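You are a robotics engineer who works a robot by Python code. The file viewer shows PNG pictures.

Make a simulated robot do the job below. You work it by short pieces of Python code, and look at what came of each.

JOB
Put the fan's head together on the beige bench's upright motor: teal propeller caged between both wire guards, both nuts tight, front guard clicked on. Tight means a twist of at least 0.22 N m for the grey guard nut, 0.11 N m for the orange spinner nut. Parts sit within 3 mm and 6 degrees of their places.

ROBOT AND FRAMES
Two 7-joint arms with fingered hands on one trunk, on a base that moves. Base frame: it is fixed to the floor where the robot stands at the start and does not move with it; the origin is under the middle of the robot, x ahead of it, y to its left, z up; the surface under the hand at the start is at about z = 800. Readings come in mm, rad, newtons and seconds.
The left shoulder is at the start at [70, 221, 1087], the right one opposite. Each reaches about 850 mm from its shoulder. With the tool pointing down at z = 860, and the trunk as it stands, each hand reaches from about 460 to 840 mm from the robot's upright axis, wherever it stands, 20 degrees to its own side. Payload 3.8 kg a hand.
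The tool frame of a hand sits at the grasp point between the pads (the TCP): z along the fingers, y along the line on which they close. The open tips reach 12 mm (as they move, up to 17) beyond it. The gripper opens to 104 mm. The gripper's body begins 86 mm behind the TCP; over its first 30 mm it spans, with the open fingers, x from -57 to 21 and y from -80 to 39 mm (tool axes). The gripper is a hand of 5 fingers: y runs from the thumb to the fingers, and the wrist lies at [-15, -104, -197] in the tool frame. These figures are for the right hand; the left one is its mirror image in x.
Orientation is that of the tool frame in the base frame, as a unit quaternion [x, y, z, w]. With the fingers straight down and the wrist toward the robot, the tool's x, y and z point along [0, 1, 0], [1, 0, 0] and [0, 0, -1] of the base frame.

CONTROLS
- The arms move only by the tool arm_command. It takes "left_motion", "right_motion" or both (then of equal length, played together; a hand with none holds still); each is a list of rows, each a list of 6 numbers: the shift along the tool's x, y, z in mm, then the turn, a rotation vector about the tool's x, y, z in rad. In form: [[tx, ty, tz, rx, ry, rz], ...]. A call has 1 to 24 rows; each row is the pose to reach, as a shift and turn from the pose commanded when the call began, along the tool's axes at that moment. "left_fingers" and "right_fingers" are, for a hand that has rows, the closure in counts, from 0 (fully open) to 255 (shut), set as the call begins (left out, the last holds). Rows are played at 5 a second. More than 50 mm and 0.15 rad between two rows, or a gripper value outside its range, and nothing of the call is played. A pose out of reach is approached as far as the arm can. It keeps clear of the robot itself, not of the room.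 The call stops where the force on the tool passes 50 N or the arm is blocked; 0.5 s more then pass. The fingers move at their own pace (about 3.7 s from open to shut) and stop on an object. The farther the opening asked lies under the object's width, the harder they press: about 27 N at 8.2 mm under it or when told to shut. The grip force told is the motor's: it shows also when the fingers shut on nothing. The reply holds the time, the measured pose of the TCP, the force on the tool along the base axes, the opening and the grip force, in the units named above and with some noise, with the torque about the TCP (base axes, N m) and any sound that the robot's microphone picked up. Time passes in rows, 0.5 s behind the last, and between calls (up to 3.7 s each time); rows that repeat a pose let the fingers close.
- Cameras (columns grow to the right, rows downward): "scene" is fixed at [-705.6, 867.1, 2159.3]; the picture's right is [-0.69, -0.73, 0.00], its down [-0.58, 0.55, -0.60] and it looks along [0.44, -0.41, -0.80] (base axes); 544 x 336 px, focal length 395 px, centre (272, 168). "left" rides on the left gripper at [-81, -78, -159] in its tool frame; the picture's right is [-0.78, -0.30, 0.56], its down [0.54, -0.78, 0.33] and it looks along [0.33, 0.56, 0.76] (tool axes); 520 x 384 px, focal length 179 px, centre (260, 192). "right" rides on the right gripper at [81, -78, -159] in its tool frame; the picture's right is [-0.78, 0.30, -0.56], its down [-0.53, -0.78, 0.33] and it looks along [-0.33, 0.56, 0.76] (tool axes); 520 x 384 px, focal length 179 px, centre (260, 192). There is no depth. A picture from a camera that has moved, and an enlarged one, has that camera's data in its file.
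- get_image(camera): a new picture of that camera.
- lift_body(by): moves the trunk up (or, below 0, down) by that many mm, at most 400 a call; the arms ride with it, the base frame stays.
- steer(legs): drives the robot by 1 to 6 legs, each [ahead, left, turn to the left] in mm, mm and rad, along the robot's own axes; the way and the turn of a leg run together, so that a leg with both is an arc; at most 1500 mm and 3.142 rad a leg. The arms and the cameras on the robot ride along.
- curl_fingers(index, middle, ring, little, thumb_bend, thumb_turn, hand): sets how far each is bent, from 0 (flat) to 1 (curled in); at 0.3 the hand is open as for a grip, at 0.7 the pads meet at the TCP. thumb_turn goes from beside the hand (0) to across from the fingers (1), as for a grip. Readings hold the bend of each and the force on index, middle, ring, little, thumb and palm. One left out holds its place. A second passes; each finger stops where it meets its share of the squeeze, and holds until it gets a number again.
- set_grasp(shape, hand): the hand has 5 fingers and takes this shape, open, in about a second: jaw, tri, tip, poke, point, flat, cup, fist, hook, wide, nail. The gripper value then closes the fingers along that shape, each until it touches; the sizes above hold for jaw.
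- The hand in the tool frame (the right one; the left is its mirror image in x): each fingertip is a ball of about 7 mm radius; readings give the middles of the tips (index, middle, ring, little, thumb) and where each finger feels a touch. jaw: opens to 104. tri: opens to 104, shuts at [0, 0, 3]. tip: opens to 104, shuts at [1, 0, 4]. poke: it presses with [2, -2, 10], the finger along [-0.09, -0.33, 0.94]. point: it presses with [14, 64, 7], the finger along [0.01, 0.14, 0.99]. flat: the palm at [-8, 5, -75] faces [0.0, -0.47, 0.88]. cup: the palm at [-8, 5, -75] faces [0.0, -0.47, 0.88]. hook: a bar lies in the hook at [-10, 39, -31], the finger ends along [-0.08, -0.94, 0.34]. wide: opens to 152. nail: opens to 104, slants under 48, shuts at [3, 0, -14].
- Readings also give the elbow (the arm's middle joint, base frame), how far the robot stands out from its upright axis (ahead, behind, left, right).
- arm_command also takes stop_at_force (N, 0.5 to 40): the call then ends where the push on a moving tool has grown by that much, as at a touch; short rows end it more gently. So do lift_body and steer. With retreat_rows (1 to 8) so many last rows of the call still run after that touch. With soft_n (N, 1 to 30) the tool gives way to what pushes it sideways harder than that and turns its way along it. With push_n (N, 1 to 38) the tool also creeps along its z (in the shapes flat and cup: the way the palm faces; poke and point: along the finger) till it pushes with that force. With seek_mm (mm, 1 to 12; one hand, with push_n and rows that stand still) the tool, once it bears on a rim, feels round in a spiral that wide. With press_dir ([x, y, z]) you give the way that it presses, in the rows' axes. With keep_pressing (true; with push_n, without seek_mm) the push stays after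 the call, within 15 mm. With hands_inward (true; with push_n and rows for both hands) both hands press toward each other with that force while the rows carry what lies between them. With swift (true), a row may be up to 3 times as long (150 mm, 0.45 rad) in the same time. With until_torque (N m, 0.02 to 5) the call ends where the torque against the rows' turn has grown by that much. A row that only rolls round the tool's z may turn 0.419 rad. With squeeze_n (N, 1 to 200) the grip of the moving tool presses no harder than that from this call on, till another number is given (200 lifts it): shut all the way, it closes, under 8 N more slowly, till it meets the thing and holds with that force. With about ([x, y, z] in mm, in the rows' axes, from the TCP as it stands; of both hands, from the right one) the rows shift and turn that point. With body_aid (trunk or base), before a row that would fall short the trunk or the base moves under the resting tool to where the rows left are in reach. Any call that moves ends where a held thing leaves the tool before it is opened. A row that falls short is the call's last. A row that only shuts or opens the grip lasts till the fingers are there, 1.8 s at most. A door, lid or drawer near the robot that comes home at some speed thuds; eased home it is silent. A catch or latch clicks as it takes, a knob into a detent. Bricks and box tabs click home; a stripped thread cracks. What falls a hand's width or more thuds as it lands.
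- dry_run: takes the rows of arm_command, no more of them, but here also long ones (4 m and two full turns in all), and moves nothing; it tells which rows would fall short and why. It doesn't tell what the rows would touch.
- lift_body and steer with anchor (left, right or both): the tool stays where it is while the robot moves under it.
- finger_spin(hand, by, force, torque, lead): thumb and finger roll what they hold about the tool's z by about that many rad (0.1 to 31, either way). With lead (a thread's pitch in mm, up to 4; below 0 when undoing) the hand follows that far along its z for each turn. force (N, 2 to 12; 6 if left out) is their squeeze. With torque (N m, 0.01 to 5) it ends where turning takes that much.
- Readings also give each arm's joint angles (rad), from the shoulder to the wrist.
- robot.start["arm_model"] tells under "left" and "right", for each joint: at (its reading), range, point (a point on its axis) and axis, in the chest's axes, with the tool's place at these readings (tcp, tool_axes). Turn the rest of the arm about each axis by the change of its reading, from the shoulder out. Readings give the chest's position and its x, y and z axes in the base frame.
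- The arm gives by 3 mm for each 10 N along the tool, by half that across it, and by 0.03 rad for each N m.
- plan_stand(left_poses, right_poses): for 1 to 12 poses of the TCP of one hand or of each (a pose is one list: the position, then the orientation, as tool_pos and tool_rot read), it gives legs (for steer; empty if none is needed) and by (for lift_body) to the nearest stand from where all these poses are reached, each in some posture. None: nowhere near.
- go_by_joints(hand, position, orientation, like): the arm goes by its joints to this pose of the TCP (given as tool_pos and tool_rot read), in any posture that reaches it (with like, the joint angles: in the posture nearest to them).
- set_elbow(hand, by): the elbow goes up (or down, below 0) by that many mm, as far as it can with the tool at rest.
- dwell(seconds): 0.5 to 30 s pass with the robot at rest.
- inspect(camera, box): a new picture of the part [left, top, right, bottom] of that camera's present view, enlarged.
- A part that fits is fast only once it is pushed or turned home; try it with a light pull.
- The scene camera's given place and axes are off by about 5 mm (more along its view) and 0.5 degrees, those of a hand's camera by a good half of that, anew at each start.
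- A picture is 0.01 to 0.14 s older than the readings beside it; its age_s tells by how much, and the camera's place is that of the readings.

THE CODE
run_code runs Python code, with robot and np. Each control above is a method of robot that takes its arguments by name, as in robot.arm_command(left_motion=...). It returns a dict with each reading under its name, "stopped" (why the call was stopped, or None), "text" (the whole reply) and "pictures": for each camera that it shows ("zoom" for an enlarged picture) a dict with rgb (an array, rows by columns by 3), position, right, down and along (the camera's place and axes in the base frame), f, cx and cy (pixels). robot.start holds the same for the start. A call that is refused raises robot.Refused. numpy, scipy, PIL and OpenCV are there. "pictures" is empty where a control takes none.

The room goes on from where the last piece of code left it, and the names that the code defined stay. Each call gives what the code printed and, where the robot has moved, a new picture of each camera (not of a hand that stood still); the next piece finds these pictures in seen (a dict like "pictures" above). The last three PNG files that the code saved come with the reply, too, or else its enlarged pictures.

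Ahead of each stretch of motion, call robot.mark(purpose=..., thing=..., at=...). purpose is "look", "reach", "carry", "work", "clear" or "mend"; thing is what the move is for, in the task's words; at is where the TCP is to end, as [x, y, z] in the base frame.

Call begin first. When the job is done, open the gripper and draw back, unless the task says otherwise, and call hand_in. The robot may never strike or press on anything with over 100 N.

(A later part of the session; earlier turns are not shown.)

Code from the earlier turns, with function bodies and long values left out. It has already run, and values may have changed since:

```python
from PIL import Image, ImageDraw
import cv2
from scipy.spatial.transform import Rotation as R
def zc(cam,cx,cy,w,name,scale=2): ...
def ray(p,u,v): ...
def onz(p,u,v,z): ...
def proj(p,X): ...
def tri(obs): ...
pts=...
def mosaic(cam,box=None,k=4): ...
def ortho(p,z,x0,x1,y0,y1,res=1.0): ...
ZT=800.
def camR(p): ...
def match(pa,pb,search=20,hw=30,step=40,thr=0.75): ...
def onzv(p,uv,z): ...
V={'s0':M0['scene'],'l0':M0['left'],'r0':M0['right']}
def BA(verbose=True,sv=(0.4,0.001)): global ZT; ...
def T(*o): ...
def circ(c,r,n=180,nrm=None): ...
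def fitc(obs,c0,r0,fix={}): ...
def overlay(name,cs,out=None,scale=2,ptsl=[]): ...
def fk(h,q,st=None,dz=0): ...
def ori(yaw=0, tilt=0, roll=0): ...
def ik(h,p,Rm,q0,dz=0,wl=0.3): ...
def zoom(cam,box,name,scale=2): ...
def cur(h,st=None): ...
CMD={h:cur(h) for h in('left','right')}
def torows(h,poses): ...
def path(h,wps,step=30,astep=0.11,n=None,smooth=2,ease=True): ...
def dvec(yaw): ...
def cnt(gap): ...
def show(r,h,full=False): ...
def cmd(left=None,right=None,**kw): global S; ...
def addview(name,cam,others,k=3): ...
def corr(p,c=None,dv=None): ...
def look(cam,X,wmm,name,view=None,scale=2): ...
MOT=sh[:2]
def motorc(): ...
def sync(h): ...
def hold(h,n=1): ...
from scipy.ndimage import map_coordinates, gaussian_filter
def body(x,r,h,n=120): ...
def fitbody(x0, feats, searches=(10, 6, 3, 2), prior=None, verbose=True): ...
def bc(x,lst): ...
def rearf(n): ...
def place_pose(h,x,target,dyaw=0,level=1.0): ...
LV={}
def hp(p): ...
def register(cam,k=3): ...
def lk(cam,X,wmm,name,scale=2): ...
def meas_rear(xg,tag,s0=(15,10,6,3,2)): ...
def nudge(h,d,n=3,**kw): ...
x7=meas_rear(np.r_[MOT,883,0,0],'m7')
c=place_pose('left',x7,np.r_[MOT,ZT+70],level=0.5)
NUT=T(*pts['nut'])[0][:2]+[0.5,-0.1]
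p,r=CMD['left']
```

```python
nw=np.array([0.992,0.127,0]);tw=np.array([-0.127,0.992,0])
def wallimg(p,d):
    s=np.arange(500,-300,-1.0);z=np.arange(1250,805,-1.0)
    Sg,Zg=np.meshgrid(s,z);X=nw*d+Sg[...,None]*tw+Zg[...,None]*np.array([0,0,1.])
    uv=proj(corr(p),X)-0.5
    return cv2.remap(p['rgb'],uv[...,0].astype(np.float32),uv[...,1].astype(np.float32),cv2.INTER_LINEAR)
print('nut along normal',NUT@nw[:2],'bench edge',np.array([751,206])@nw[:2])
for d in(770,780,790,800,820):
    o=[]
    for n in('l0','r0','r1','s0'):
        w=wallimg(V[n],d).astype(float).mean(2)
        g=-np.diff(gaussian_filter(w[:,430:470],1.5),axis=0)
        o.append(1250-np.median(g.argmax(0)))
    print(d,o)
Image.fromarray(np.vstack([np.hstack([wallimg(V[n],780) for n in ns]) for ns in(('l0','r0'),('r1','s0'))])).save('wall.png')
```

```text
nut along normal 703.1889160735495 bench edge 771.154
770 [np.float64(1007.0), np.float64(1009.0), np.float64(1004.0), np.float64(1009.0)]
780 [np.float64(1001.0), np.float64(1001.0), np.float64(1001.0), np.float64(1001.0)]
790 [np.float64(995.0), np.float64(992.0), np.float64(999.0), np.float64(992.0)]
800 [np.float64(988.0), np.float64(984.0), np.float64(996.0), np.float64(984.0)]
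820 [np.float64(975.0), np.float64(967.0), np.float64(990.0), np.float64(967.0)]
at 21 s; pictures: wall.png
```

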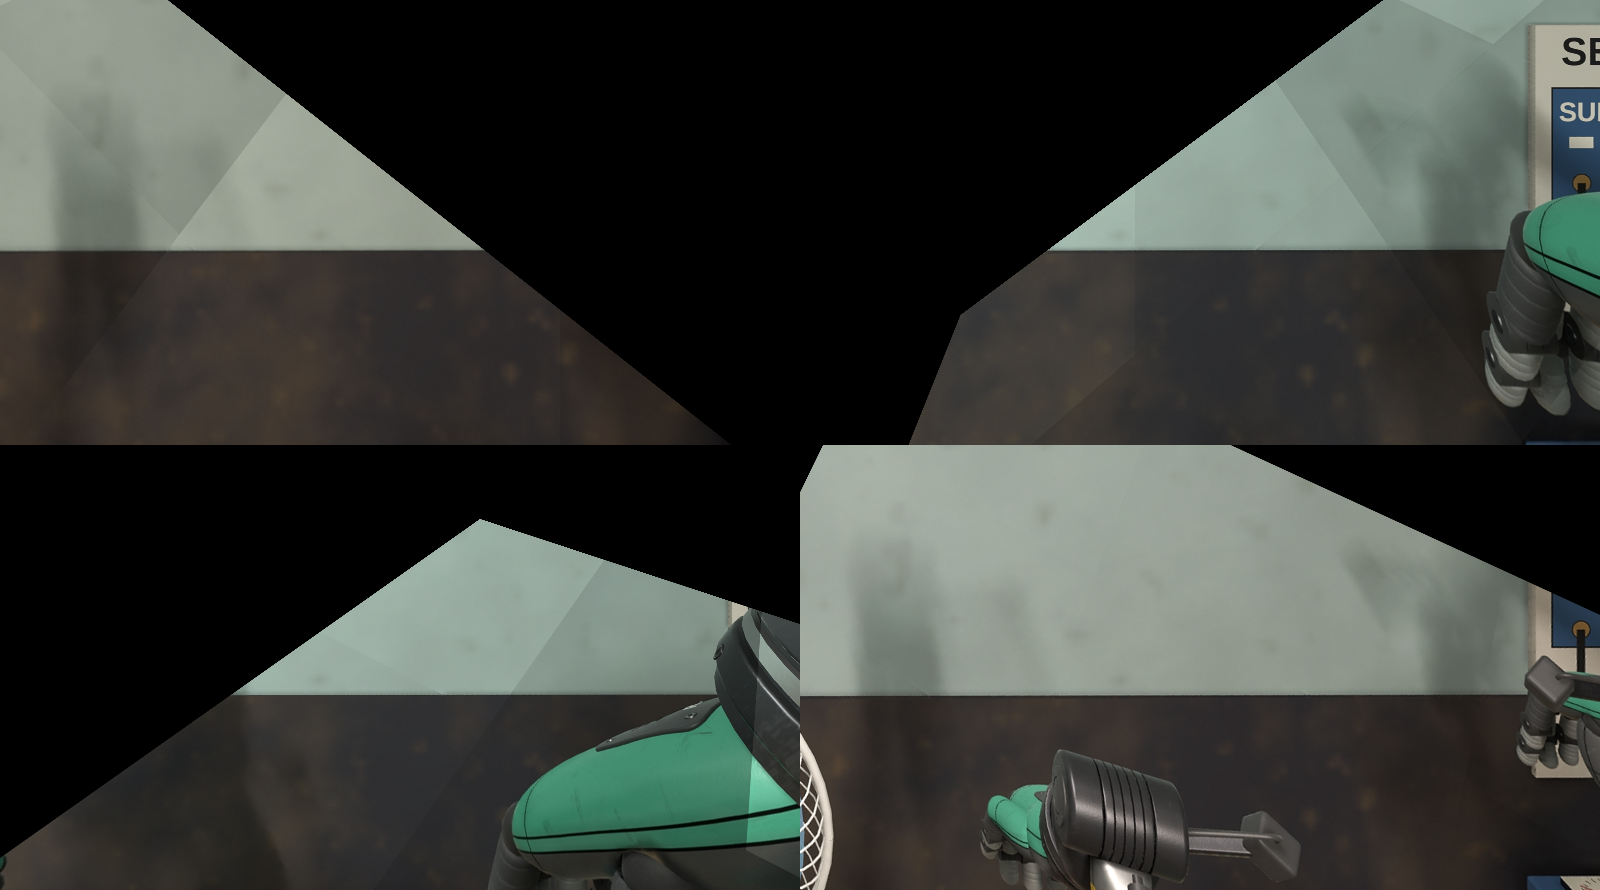

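```python
sync('left');p,r=CMD['left']
up=p-r[:,2]*35+[18,0,25]
robot.mark(purpose='clear',thing='rear wire guard',at=[float(v) for v in up])
cmd(left=hold('left'),left_fingers=cnt(26))
cmd(left=path('left',[(p-r[:,2]*28,r),(up,ori(-35,-18))],step=18))
robot.mark(purpose='reach',thing='grey guard nut',at=[float(NUT[0]),float(NUT[1]),813.])
S=robot.set_grasp(shape='tip',hand='left');show(S,'left');sync('left')
cmd(left=path('left',[(np.r_[NUT-[25,0],935],ori(-18,-2)),(np.r_[NUT-[2,0],880],ori(-15)),(np.r_[NUT,842],ori(-15))],step=22),left_fingers=cnt(64))
register('left');register('right')
lk('left',np.r_[NUT,822],130,'lc');lk('right',np.r_[NUT,835],160,'rc')
def tips(h): 
    p,r=cur(h);return [p+r@t for t in S[h+'_fingertips']]
NUTC=[(16.5,14),(24,14),(24,0)]
xn=fitbody(np.r_[NUT,ZT,0,0],[('lc',16.5,14,0),('rc',16.5,14,0)],searches=(4,3,2),prior=[10,10,.1,.001,.001])
overlay('lc',bc(xn,NUTC),ptsl=tips('left'));overlay('rc',bc(xn,NUTC),ptsl=tips('left'))
```

```text
left t 22.8 stopped None pos [543.  178.3 899.1] err [0.1 0.  0.2] [ 0.17  0.23 -0.04]
  F [0.5, 1.0, 0.2] T [0.05, 0.02, 0.01] gap 26.9 grip 0.0 ff [0.1, 0.1, 0.1, 0.1, 0.0, 0.0]
  tips [[-9.3, 20.1, 4.2], [9.4, 20.3, 4.3], [24.9, -6.7, -56.9], [37.0, -8.2, -62.8], [-1.3, -21.1, 3.3]] q [-0.829, 2.532, 0.942, 1.564, 1.925, -1.182, 0.08] elbow [298.3, 367.8, 1200.4] chest [31.8, -1.1, 1094.8]
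  * left_mean force : [0.16, 0.11, -0.06]
  * right_mean force : [0.1, -0.02, -0.12]
  * left joints allow a turn about the tool's z of : [0.698, -0.873]
left t 24.2 stopped None pos [572.5 164.2 954.4] err [-0.26 -1.06  0.27] [ 0.2  -0.33  0.05]
  F [0.3, -0.6, -0.5] T [-0.03, 0.03, 0.0] gap 27.0 grip 0.0 ff [0.1, 0.1, 0.0, 0.0, 0.1, 0.0]
  tips [[-9.3, 20.1, 4.2], [9.4, 20.3, 4.3], [25.4, -7.0, -56.7], [37.2, -8.5, -62.7], [-1.3, -21.1, 3.3]] q [-0.796, 2.445, 1.044, 1.543, 1.957, -1.119, 0.108] elbow [280.8, 389.6, 1201.2] chest [31.8, -0.9, 1094.4]
  * left joints allow a turn about the tool's z of : [0.873, -1.047]
left t 25.1 stopped None pos [572.3 164.  954. ] err [-0.46 -1.26 -0.13] [ 0.29 -0.26 -0.06]
  F [0.0, 0.7, 0.1] T [-0.03, -0.01, -0.02] gap 92.1 grip 0.1 ff [0.1, 0.0, 0.1, 0.0, 0.1, 0.1]
  tips [[-0.5, 58.5, 1.9], [9.1, -4.3, -43.4], [25.4, -7.0, -56.7], [37.2, -8.5, -62.7], [-0.2, -58.5, 2.0]] q [-0.796, 2.445, 1.044, 1.543, 1.957, -1.119, 0.108] elbow [280.8, 389.6, 1201.2] chest [32.0, -1.1, 1094.3]
left t 28.0 stopped None pos [684.  201.1 841.3] err [ 0.84  0.39 -0.7 ] [-0.05  0.25  0.05]
  F [-0.3, 0.0, -0.2] T [0.01, -0.02, -0.03] gap 64.2 grip 0.1 ff [0.0, 0.1, 0.0, 0.0, 0.0, 0.0]
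  tips [[0.1, 38.9, 3.9], [9.1, -4.2, -46.5], [25.4, -7.0, -56.7], [37.2, -8.5, -62.7], [0.1, -39.7, 3.2]] q [-1.014, 2.496, 0.885, 1.361, 1.66, -0.585, 0.483] elbow [307.2, 378.6, 1153.6] chest [31.9, -1.1, 1094.4]
  * left joints allow a turn about the tool's z of : [0.698, -0.698]
reg left 260 [ 0.04 -0.03 -0.75] [ 0.02  0.   -0.08] res 0.14
reg right 285 [-1.21  0.55 -1.36] [0.03 0.08 0.07] res 0.14
pose [683.29 200.55 801.3 ] tilt deg [-0.09 -0.08] n/res [(115, -0.26), (104, -0.25)]
at 28 s; pictures: scene, left, rc.png, ov_lc.png, ov_rc.png
```

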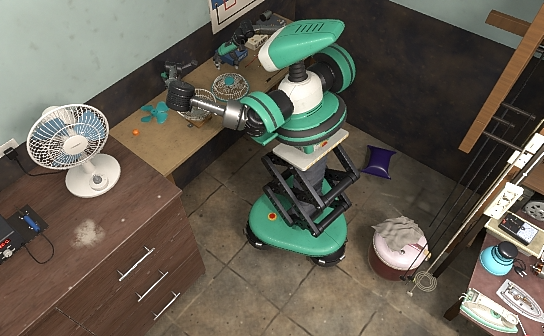

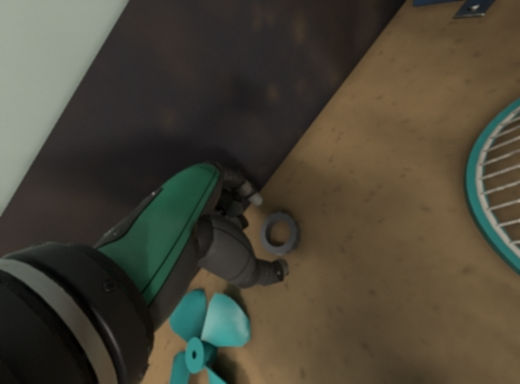

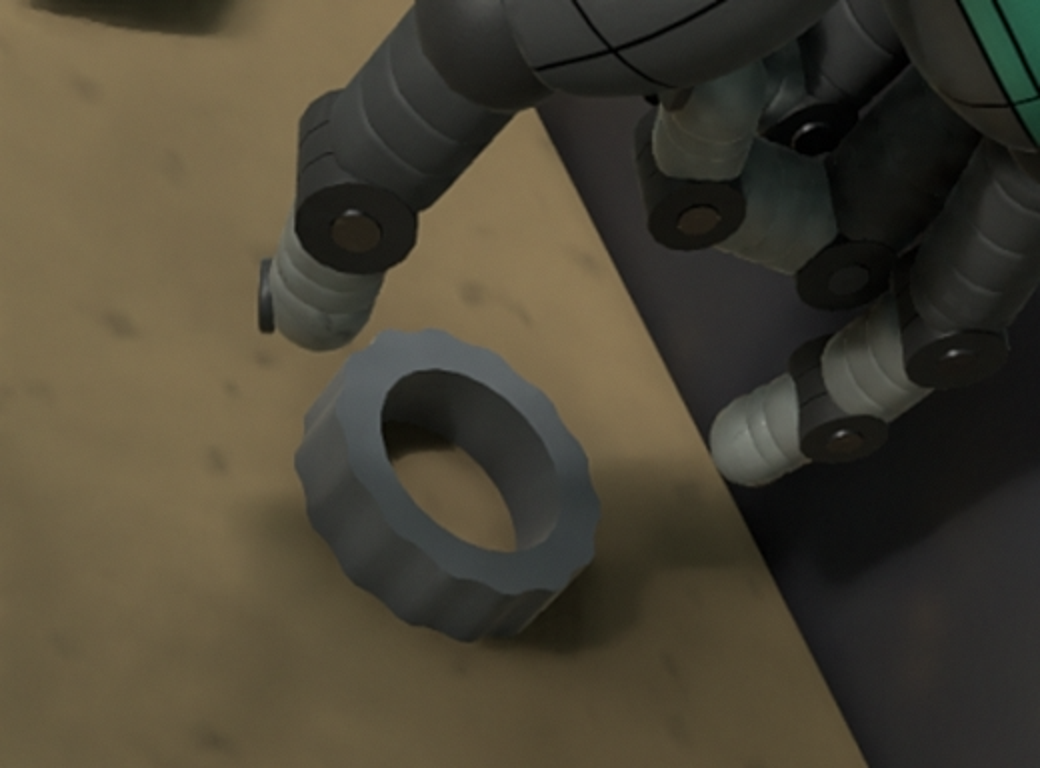

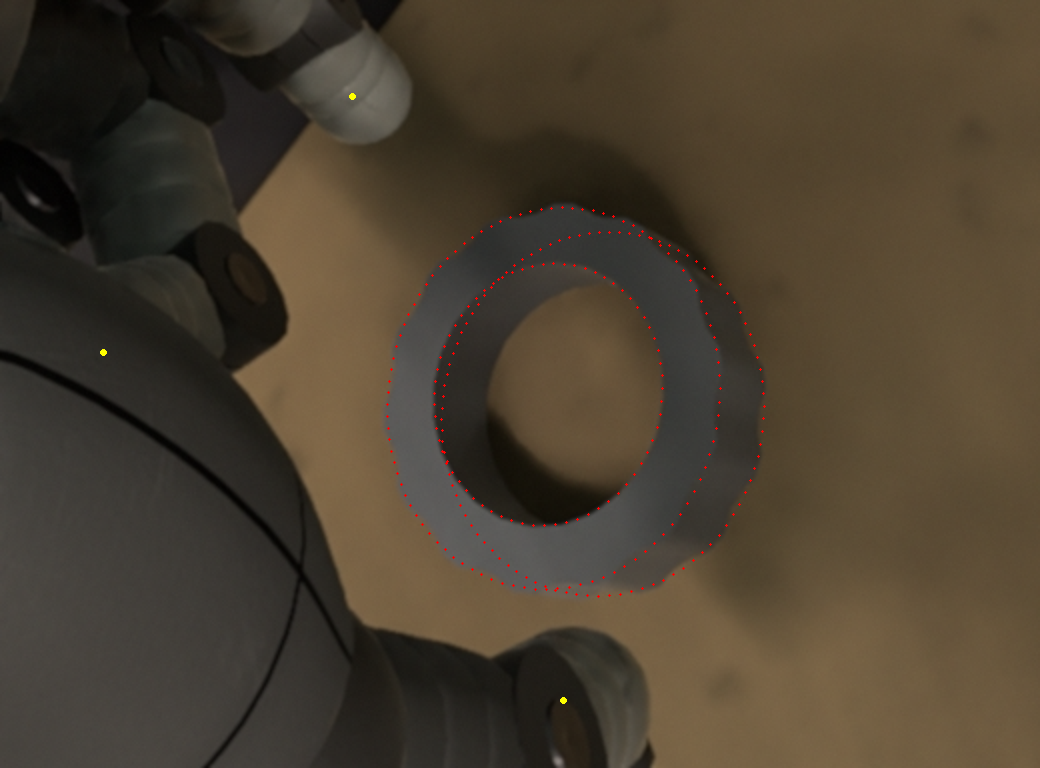

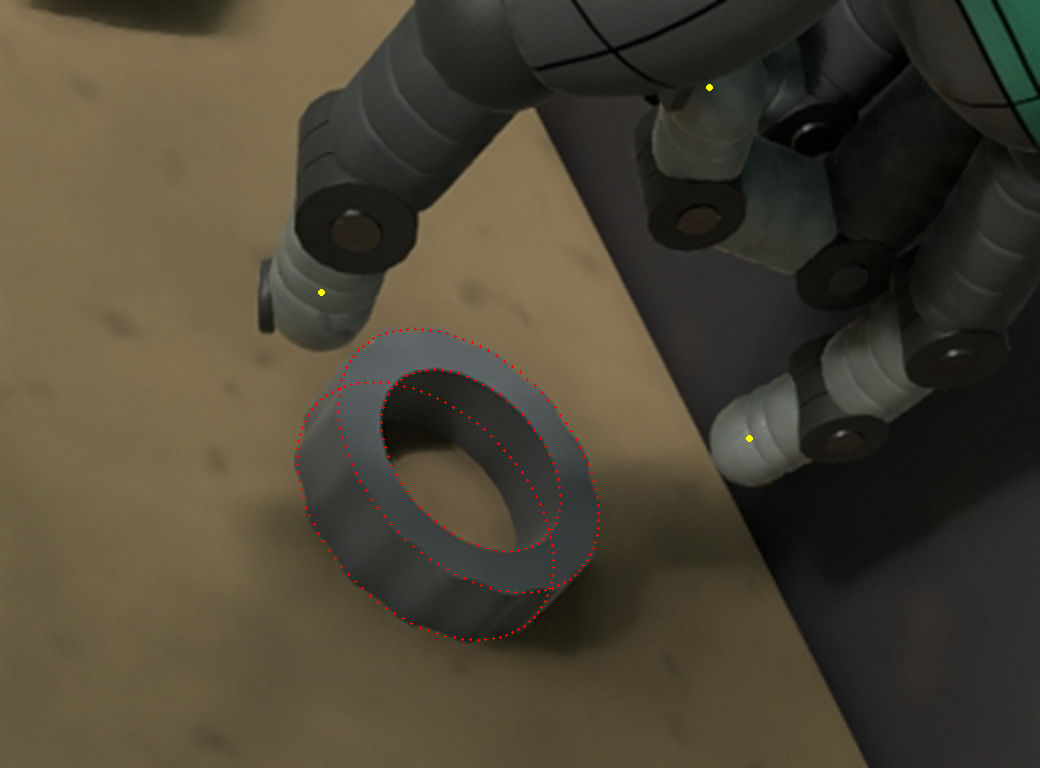

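```python
p,r=cur('left')
for nm,a,b in(('DIP',(243,278),(698,218)),('PIP',(50,200),(845,275)),('thumbIP',(567,735),(356,230))):
    X,e=T(('lc',*a),('rc',*b));print(nm,r.T@(X-p),e)
sync('left')
for ys in([-15,30,60,90],[-15,-50,-80,-110]):
    ps=[(np.r_[NUT,950],ori(-15)),(np.r_[MOT,950],ori(-15))]+[(np.r_[MOT,890],ori(y)) for y in ys]
    print(ys,robot.dry_run(left_motion=torows('left',ps))['text'].split('\n')[0])
```

```text
DIP [  1.17   2.98 -32.01] [0.1 0.1]
PIP [50.95 63.72  7.17] [8.4 8.4]
thumbIP [-10.02 -47.28 -19.24] [0.2 0.2]
[-15, 30, 60, 90] every row is in reach
[-15, -50, -80, -110] every row is in reach
at 28 s; pictures: scene
```

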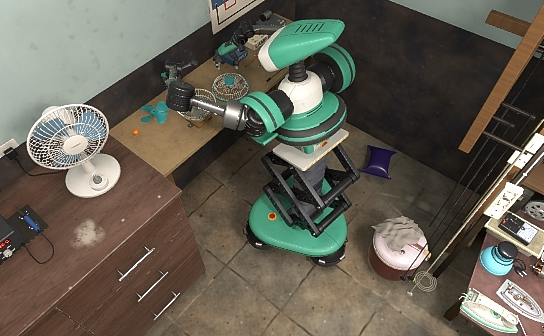

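```python
NUT=xn[:2].copy()
robot.mark(purpose='reach',thing='grey guard nut',at=[float(NUT[0]),float(NUT[1]),814.])
sync('left')
cmd(left=path('left',[(np.r_[NUT-[8,1],840],ori(-8))],n=2))
S=robot.set_grasp(shape='tri',hand='left');show(S,'left');sync('left')
cmd(left=path('left',[(np.r_[NUT-[5,0.5],832],ori(-4)),(np.r_[NUT,822],ori(0)),(np.r_[NUT,ZT+13.3],ori(0))],n=8),left_fingers=cnt(62),stop_at_force=4)
register('left');register('right')
lk('left',np.r_[NUT,815],130,'lc');lk('right',np.r_[NUT,820],160,'rc')
overlay('lc',bc(xn,NUTC),ptsl=tips('left'));overlay('rc',bc(xn,NUTC),ptsl=tips('left'))
```

```text
left t 29.0 stopped None pos [674.6 199.2 840.8] err [-0.69 -0.35  0.8 ] [ 0.23 -0.26  0.21]
  F [-0.2, 0.1, -0.1] T [0.02, -0.02, 0.0] gap 64.2 grip 0.0 ff [0.1, 0.0, 0.0, 0.1, 0.0, 0.0]
  tips [[0.1, 38.9, 3.9], [9.1, -4.2, -46.5], [25.4, -7.0, -56.7], [37.2, -8.5, -62.7], [0.1, -39.7, 3.2]] q [-0.946, 2.519, 0.799, 1.447, 1.497, -0.59, 0.805] elbow [308.0, 374.6, 1168.7] chest [32.1, -1.0, 1094.3]
  * left joints allow a turn about the tool's z of : [0.873, -0.524]
left t 29.9 stopped None pos [674.6 199.  841. ] err [-0.69 -0.55  1.  ] [ 0.23 -0.26  0.21]
  F [0.2, -0.2, 0.3] T [0.01, -0.01, 0.02] gap 100.8 grip 0.0 ff [0.1, 0.1, 0.0, 0.0, 0.0, 0.0]
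  tips [[-7.2, 56.8, 3.1], [9.1, 55.0, 3.7], [25.4, -7.0, -56.7], [37.2, -8.5, -62.7], [-0.3, -59.7, 1.8]] q [-0.946, 2.519, 0.799, 1.447, 1.499, -0.59, 0.803] elbow [308.0, 374.6, 1168.7] chest [32.0, -1.1, 1094.3]
left t 31.9 stopped None pos [683.9 201.7 813. ] err [ 0.61  1.15 -1.54] [-0.41  0.41 -0.32]
  F [0.8, 0.0, -0.2] T [-0.02, -0.01, 0.0] gap 63.9 grip 0.1 ff [0.0, 0.0, 0.0, 0.0, 0.0, 0.1]
  tips [[-7.5, 38.7, 4.9], [8.5, 37.8, 3.5], [24.3, -7.3, -55.6], [36.1, -9.4, -63.2], [0.2, -39.0, 2.6]] q [-1.023, 2.562, 0.815, 1.389, 1.391, -0.623, 1.005] elbow [320.7, 365.0, 1150.7] chest [31.6, -1.1, 1094.7]
  * left joints allow a turn about the tool's z of : [0.349, -0.349]
reg left 130 [ 0.02 -0.77  0.23] [-0.01 -0.11 -0.05] res 0.12
reg right 246 [-0.97  0.56 -1.34] [0.03 0.09 0.08] res 0.14
at 32 s; pictures: scene, left, rc.png, ov_lc.png, ov_rc.png
```

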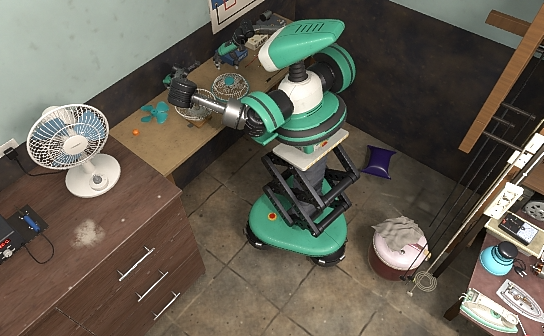

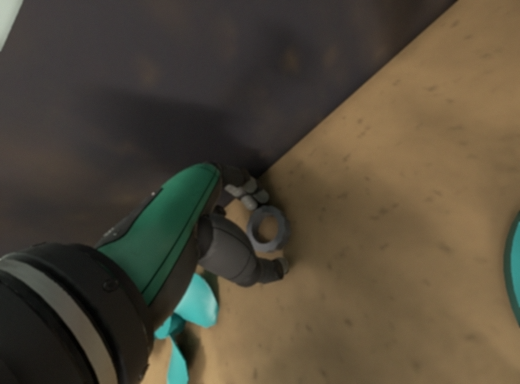

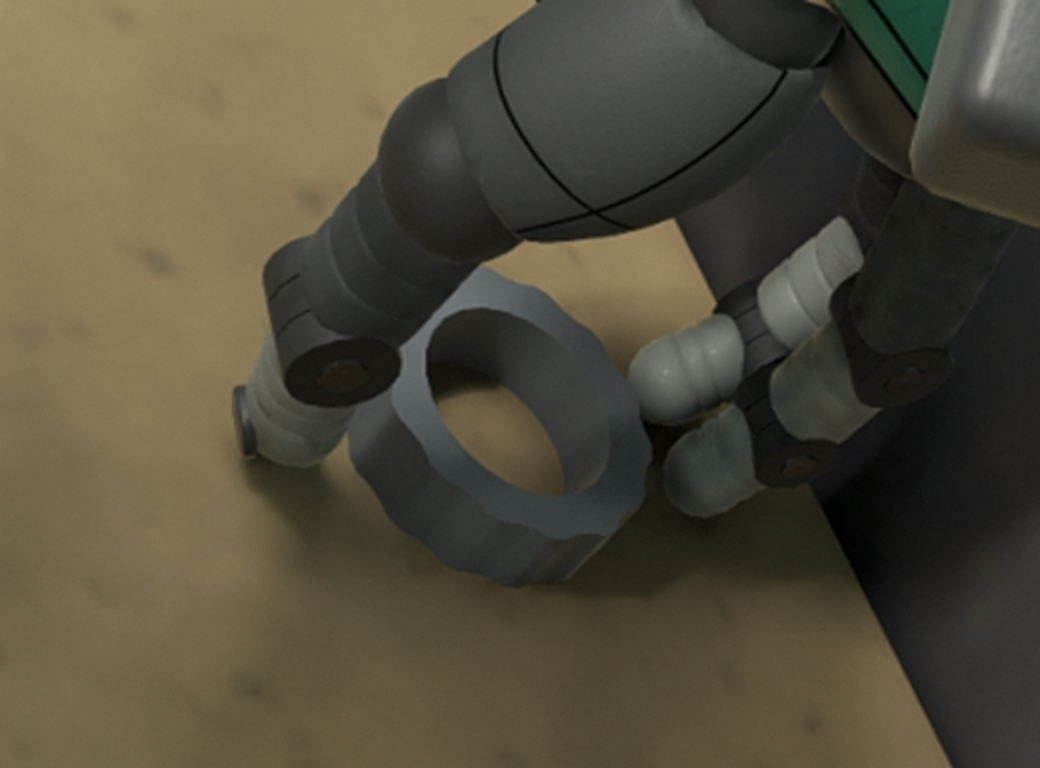

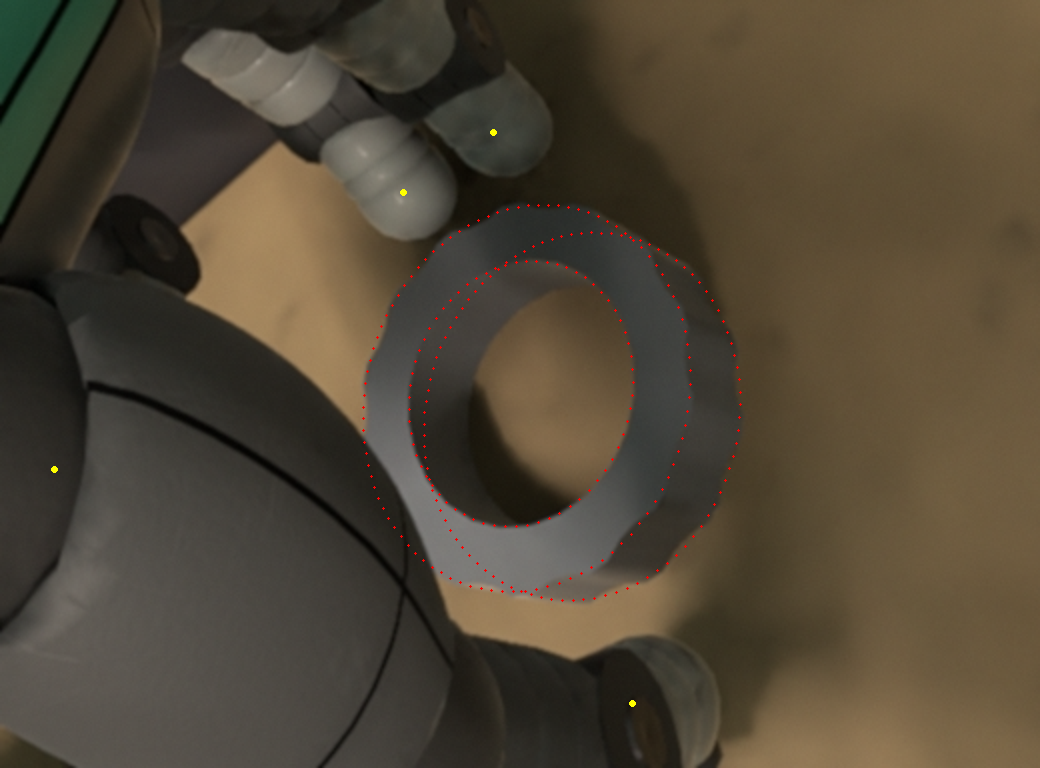

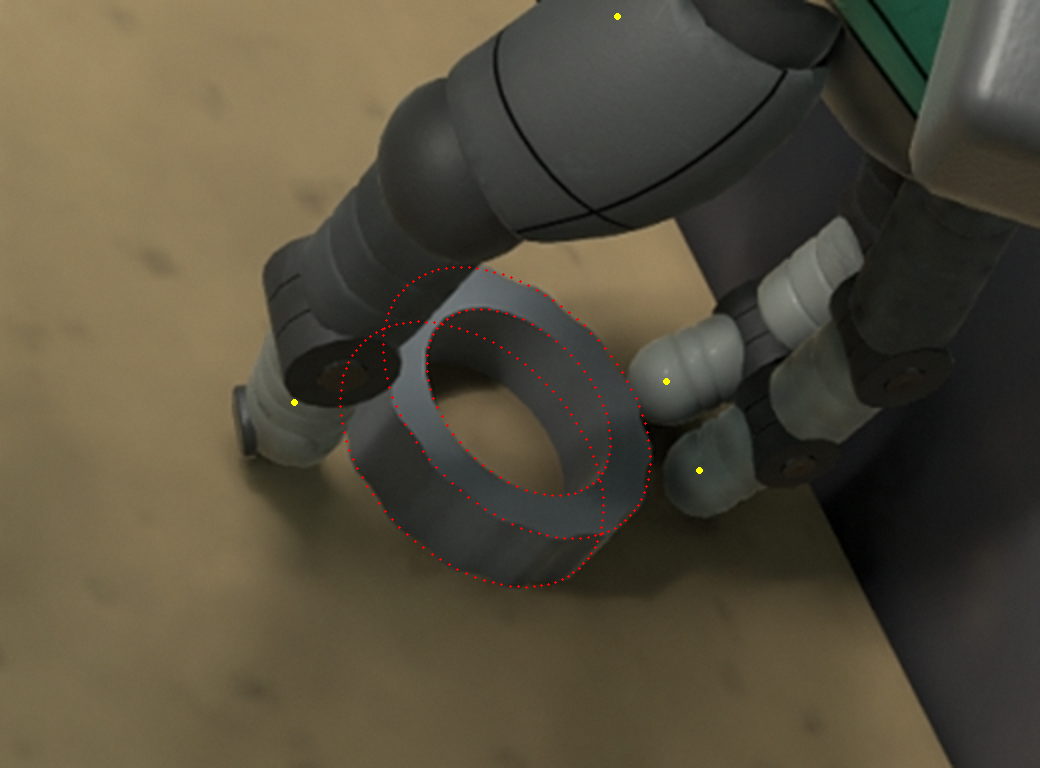

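```python
sync('left')
cmd(left=hold('left'),left_fingers=255,squeeze_n=12)
def meas_nut(xg,reg=True,s=(10,6,3,2),tag='n',prior=None):
    if reg: register('left');register('right')
    lk('left',xg[:3]+[0,0,12],120,'lc');lk('right',xg[:3]+[0,0,12],130,'rc')
    x=fitbody(xg,[('lc',16.4,14,0),('rc',16.4,14,0)],searches=s,prior=prior)
    overlay('lc',bc(x,NUTC)+motorc()[1:],tag+'_l',ptsl=tips('left'));overlay('rc',bc(x,NUTC)+motorc()[1:],tag+'_r',ptsl=tips('left'))
    p,r=cur('left');print('in tool',r.T@(x[:3]-p),'off',x[:2]-MOT)
    return x
xn1=meas_nut(xn)
sync('left')
for a,b in((70,-110),(50,-100),(30,-120)):
    ps=[(np.r_[NUT,940],ori(10)),(np.r_[MOT,955],ori(a)),(np.r_[MOT,900],ori(a))]+[(np.r_[MOT,895],ori(y)) for y in [(a+b)/2,b,(a+b)/2,a,(a+b)/2,b]]
    print(a,b,robot.dry_run(left_motion=torows('left',ps))['text'].split('\n')[0])
```

```text
left t 33.8 stopped None pos [684.  201.8 812.5] err [ 0.1  0.1 -0.5] [0. 0. 0.]
  F [0.1, 0.3, 0.5] T [0.01, 0.03, 0.01] gap 39.5 grip 12.0 ff [5.5, 6.0, 0.1, 0.0, 11.8, 0.1]
  tips [[-9.2, 24.9, 3.7], [9.2, 25.6, 4.0], [25.4, -6.8, -61.1], [34.7, -6.7, -67.4], [-0.2, -31.1, 2.8]] q [-1.023, 2.562, 0.815, 1.389, 1.391, -0.623, 1.007] elbow [320.7, 365.0, 1150.7] chest [31.9, -1.1, 1094.6]
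  * left_mean force : [0.01, 0.01, -0.09]
  * left_touch : [[-7.2, 19.8, 3.7], [7.2, 21.2, 3.8], None, None, [-0.2, -25.4, 3.3]]
  * right_mean force : [0.09, 0.03, -0.16]
  * left joints allow a turn about the tool's z of : [0.349, -0.349]
reg left 129 [ 0.03 -0.39  0.39] [-0.   -0.07 -0.06] res 0.12
reg right 250 [-1.27  0.51 -1.33] [0.03 0.08 0.07] res 0.13
pose [679.84 200.07 801.99] tilt deg [-0.02 -0.34] n/res [(105, -0.27), (86, 0.02)]
in tool [-1.68 -4.07 10.55] off [206.35 -33.42]
70 -110 every row is in reach
50 -100 every row is in reach
30 -120 every row is in reach
at 34 s; pictures: scene, left, rc.png, n_l.png, n_r.png
```

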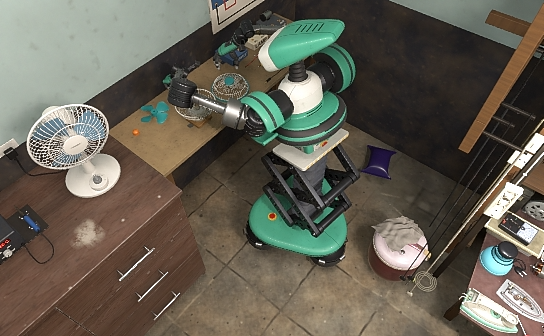

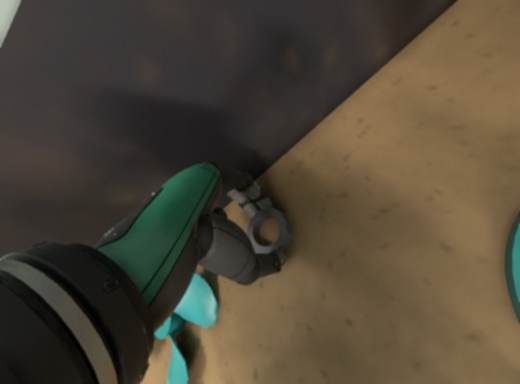

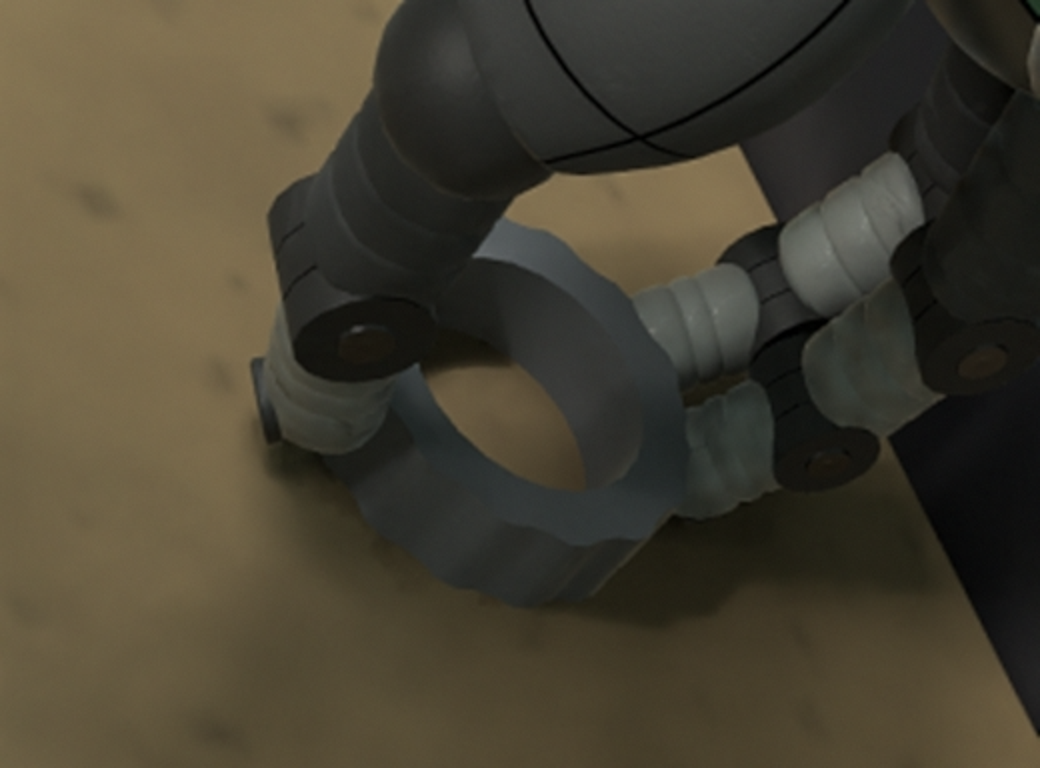

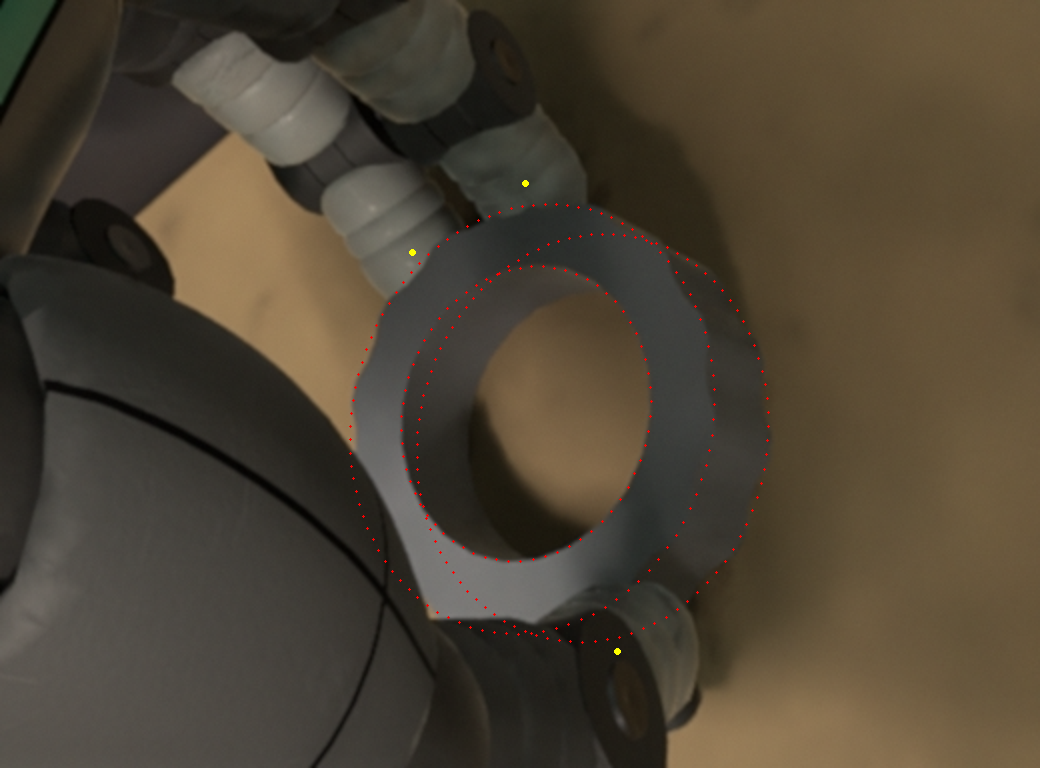

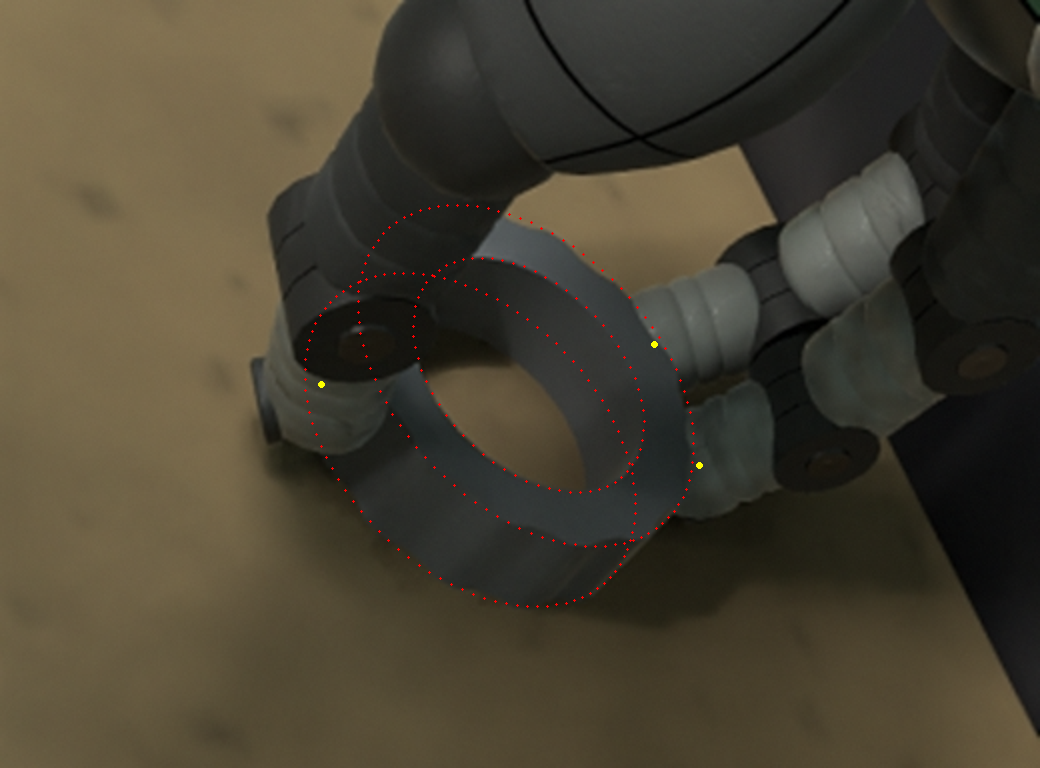

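```python
OFFN=np.array([-1.2,-3.6,10.8])
def npose(X,yaw,off=None):
    r=ori(yaw);return np.array(X,float)-r@(OFFN if off is None else off),r
sync('left')
robot.mark(purpose='carry',thing='grey guard nut',at=[float(v) for v in npose(np.r_[MOT,888],60)[0]])
cmd(left=path('left',[npose([676,200,860],0),npose([640,208,935],12),npose([560,222,950],38),npose(np.r_[MOT,948],60),npose(np.r_[MOT,936],60)],n=22,smooth=1))
xn2=meas_nut(np.r_[MOT,936,0,0])
```

```text
left t 38.7 stopped None pos [472.6 234.7 948.1] err [-1.65 -2.51  1.3 ] [-0.06 -0.22 -0.02]
  F [-0.7, -0.3, -0.5] T [-0.01, 0.01, 0.02] gap 38.4 grip 8.8 ff [3.8, 5.2, 0.0, 0.0, 8.3, 0.0]
  tips [[-9.7, 23.7, 3.3], [9.2, 25.6, 4.0], [25.2, -5.0, -65.5], [37.1, -5.8, -69.5], [-0.9, -31.8, 3.6]] q [-0.497, 2.358, 0.822, 2.154, 1.487, -1.592, 2.204] elbow [226.0, 410.7, 1242.1] chest [31.8, -1.0, 1094.9]
  * left_touch : [[-6.6, 19.9, 4.1], [8.0, 19.8, 3.8], None, None, [-0.5, -25.5, 3.2]]
  * left joints allow a turn about the tool's z of : [4.712, -1.047]
reg left 188 [-1.   -0.96  0.55] [-0.04  0.03 -0.01] res 0.13
reg right 336 [-1.23  0.46 -1.41] [0.03 0.08 0.07] res 0.14
pose [473.64 234.69 935.7 ] tilt deg [-2.54 -1.49] n/res [(62, -0.16), (79, 0.14)]
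in tool [-0.86  0.5  12.4 ] off [0.15 1.19]
at 39 s; pictures: scene, left, rc.png, n_l.png, n_r.png
```

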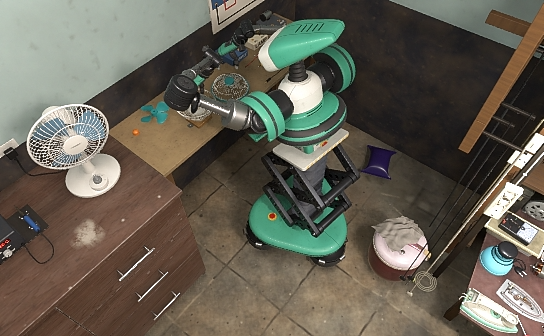

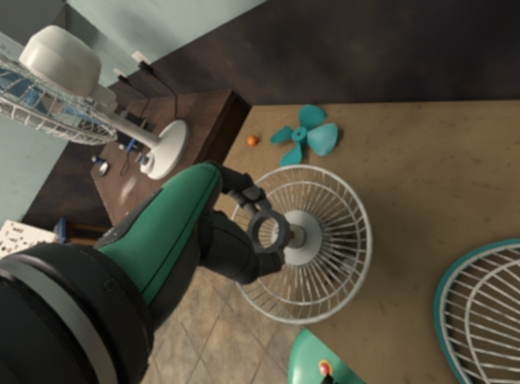

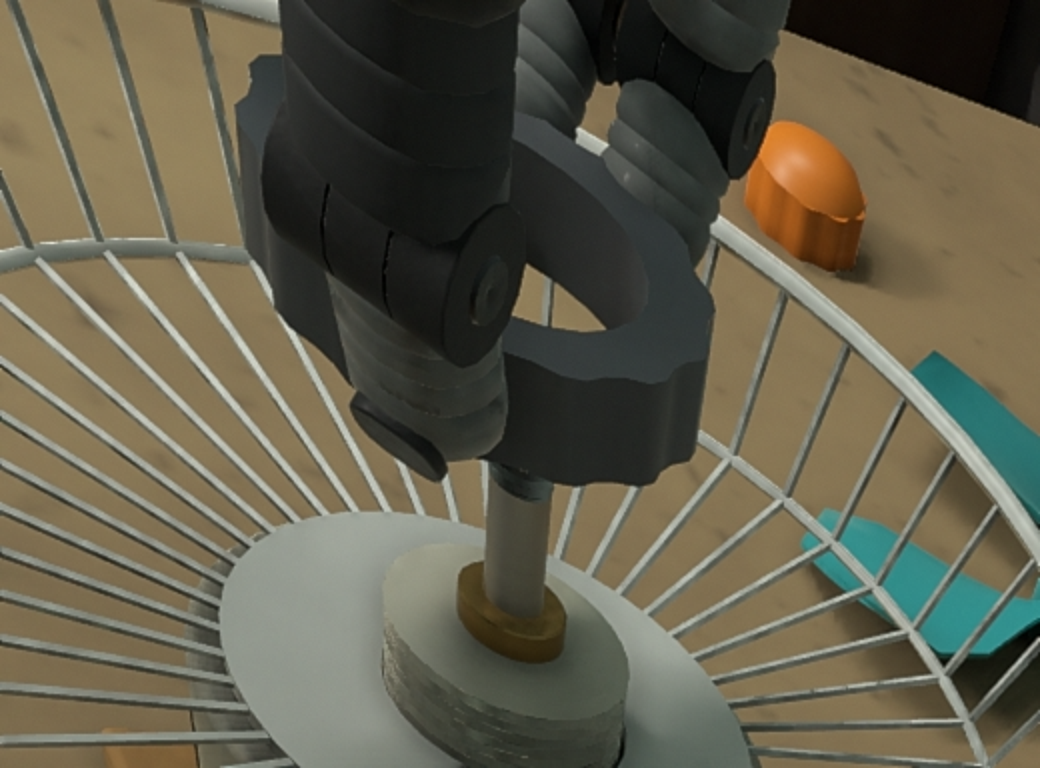

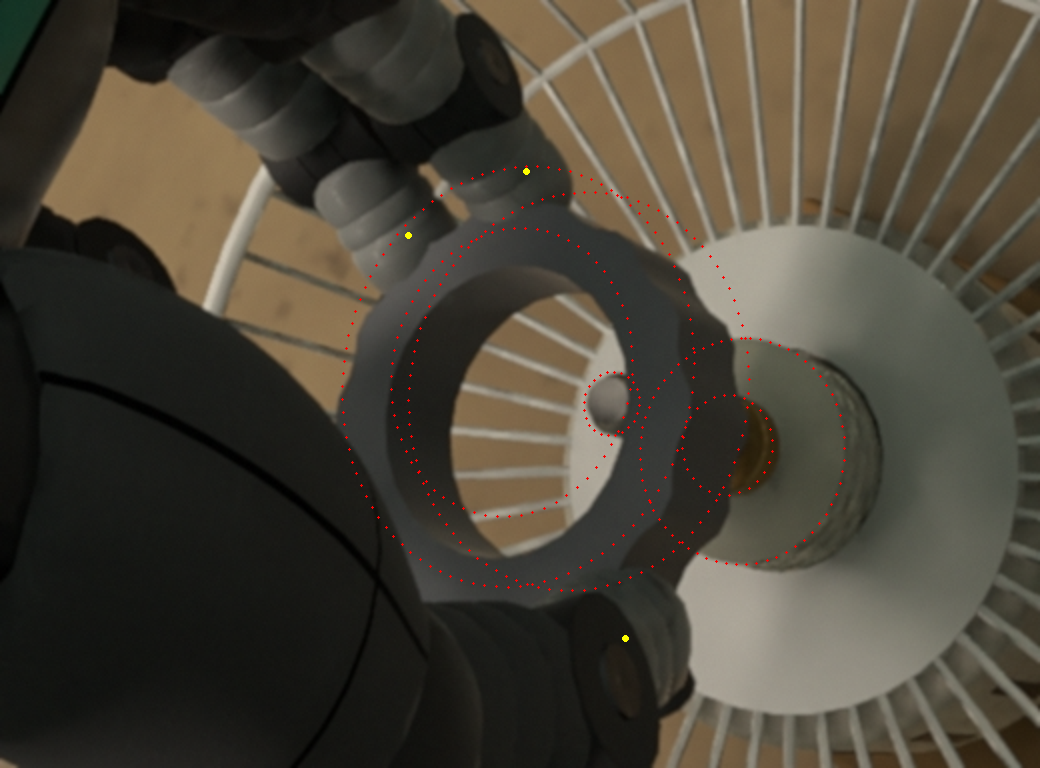

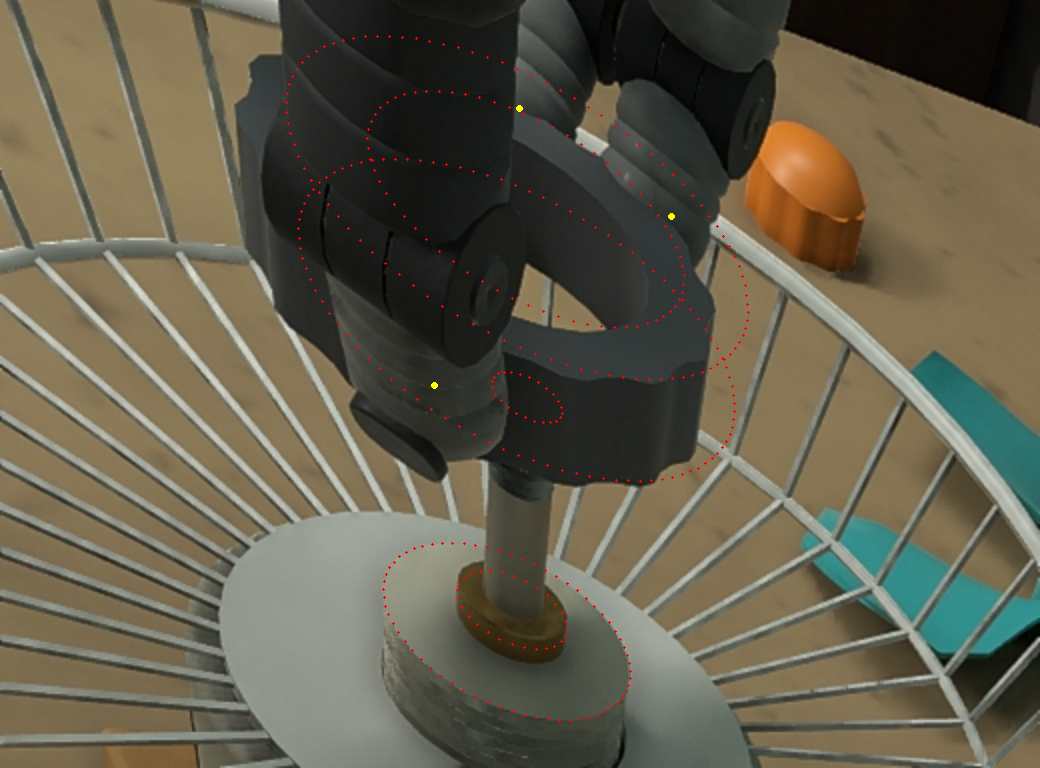

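```python
def truetool(h):
    p,r=cur(h);v=LV[h];d=v['dv'];c=np.array(v['position']);dR=R.from_rotvec(d[3:]).as_matrix()
    return c+d[:3]+dR@(p-c),dR@r
def meas_nut(xg=None,reg=True,s=(10,6,3,2),tag='n',prior=[5,5,5,.05,.05],pics=True):
    if reg: register('left');register('right')
    p,r=truetool('left')
    if xg is None: xg=np.r_[p+r@OFFN,0,0]
    lk('left',xg[:3]+[0,0,12],120,'lc');lk('right',xg[:3]+[0,0,12],130,'rc')
    x=fitbody(xg,[('lc',16.4,14,0)],searches=s,prior=prior,verbose=False)
    x=fitbody(x,[('lc',16.4,14,0),('rc',16.4,14,0)],searches=s,prior=prior)
    overlay('lc',bc(x,NUTC)+motorc()[1:],tag+'_l');overlay('rc',bc(x,NUTC)+motorc()[1:],tag+'_r')
    print('in tool',r.T@(x[:3]-p),'off',x[:2]-MOT,'true-read',p-cur('left')[0])
    return x
xn2=meas_nut(reg=False)
```

```text
pose [469.49 230.86 937.27] tilt deg [-0.13  1.1 ] n/res [(107, -0.0), (72, -0.06)]
in tool [ 0.43 -3.42 11.32] off [-4.   -2.63] true-read [-1.07 -1.07  0.49]
at 39 s; pictures: rc.png, n_l.png, n_r.png
```

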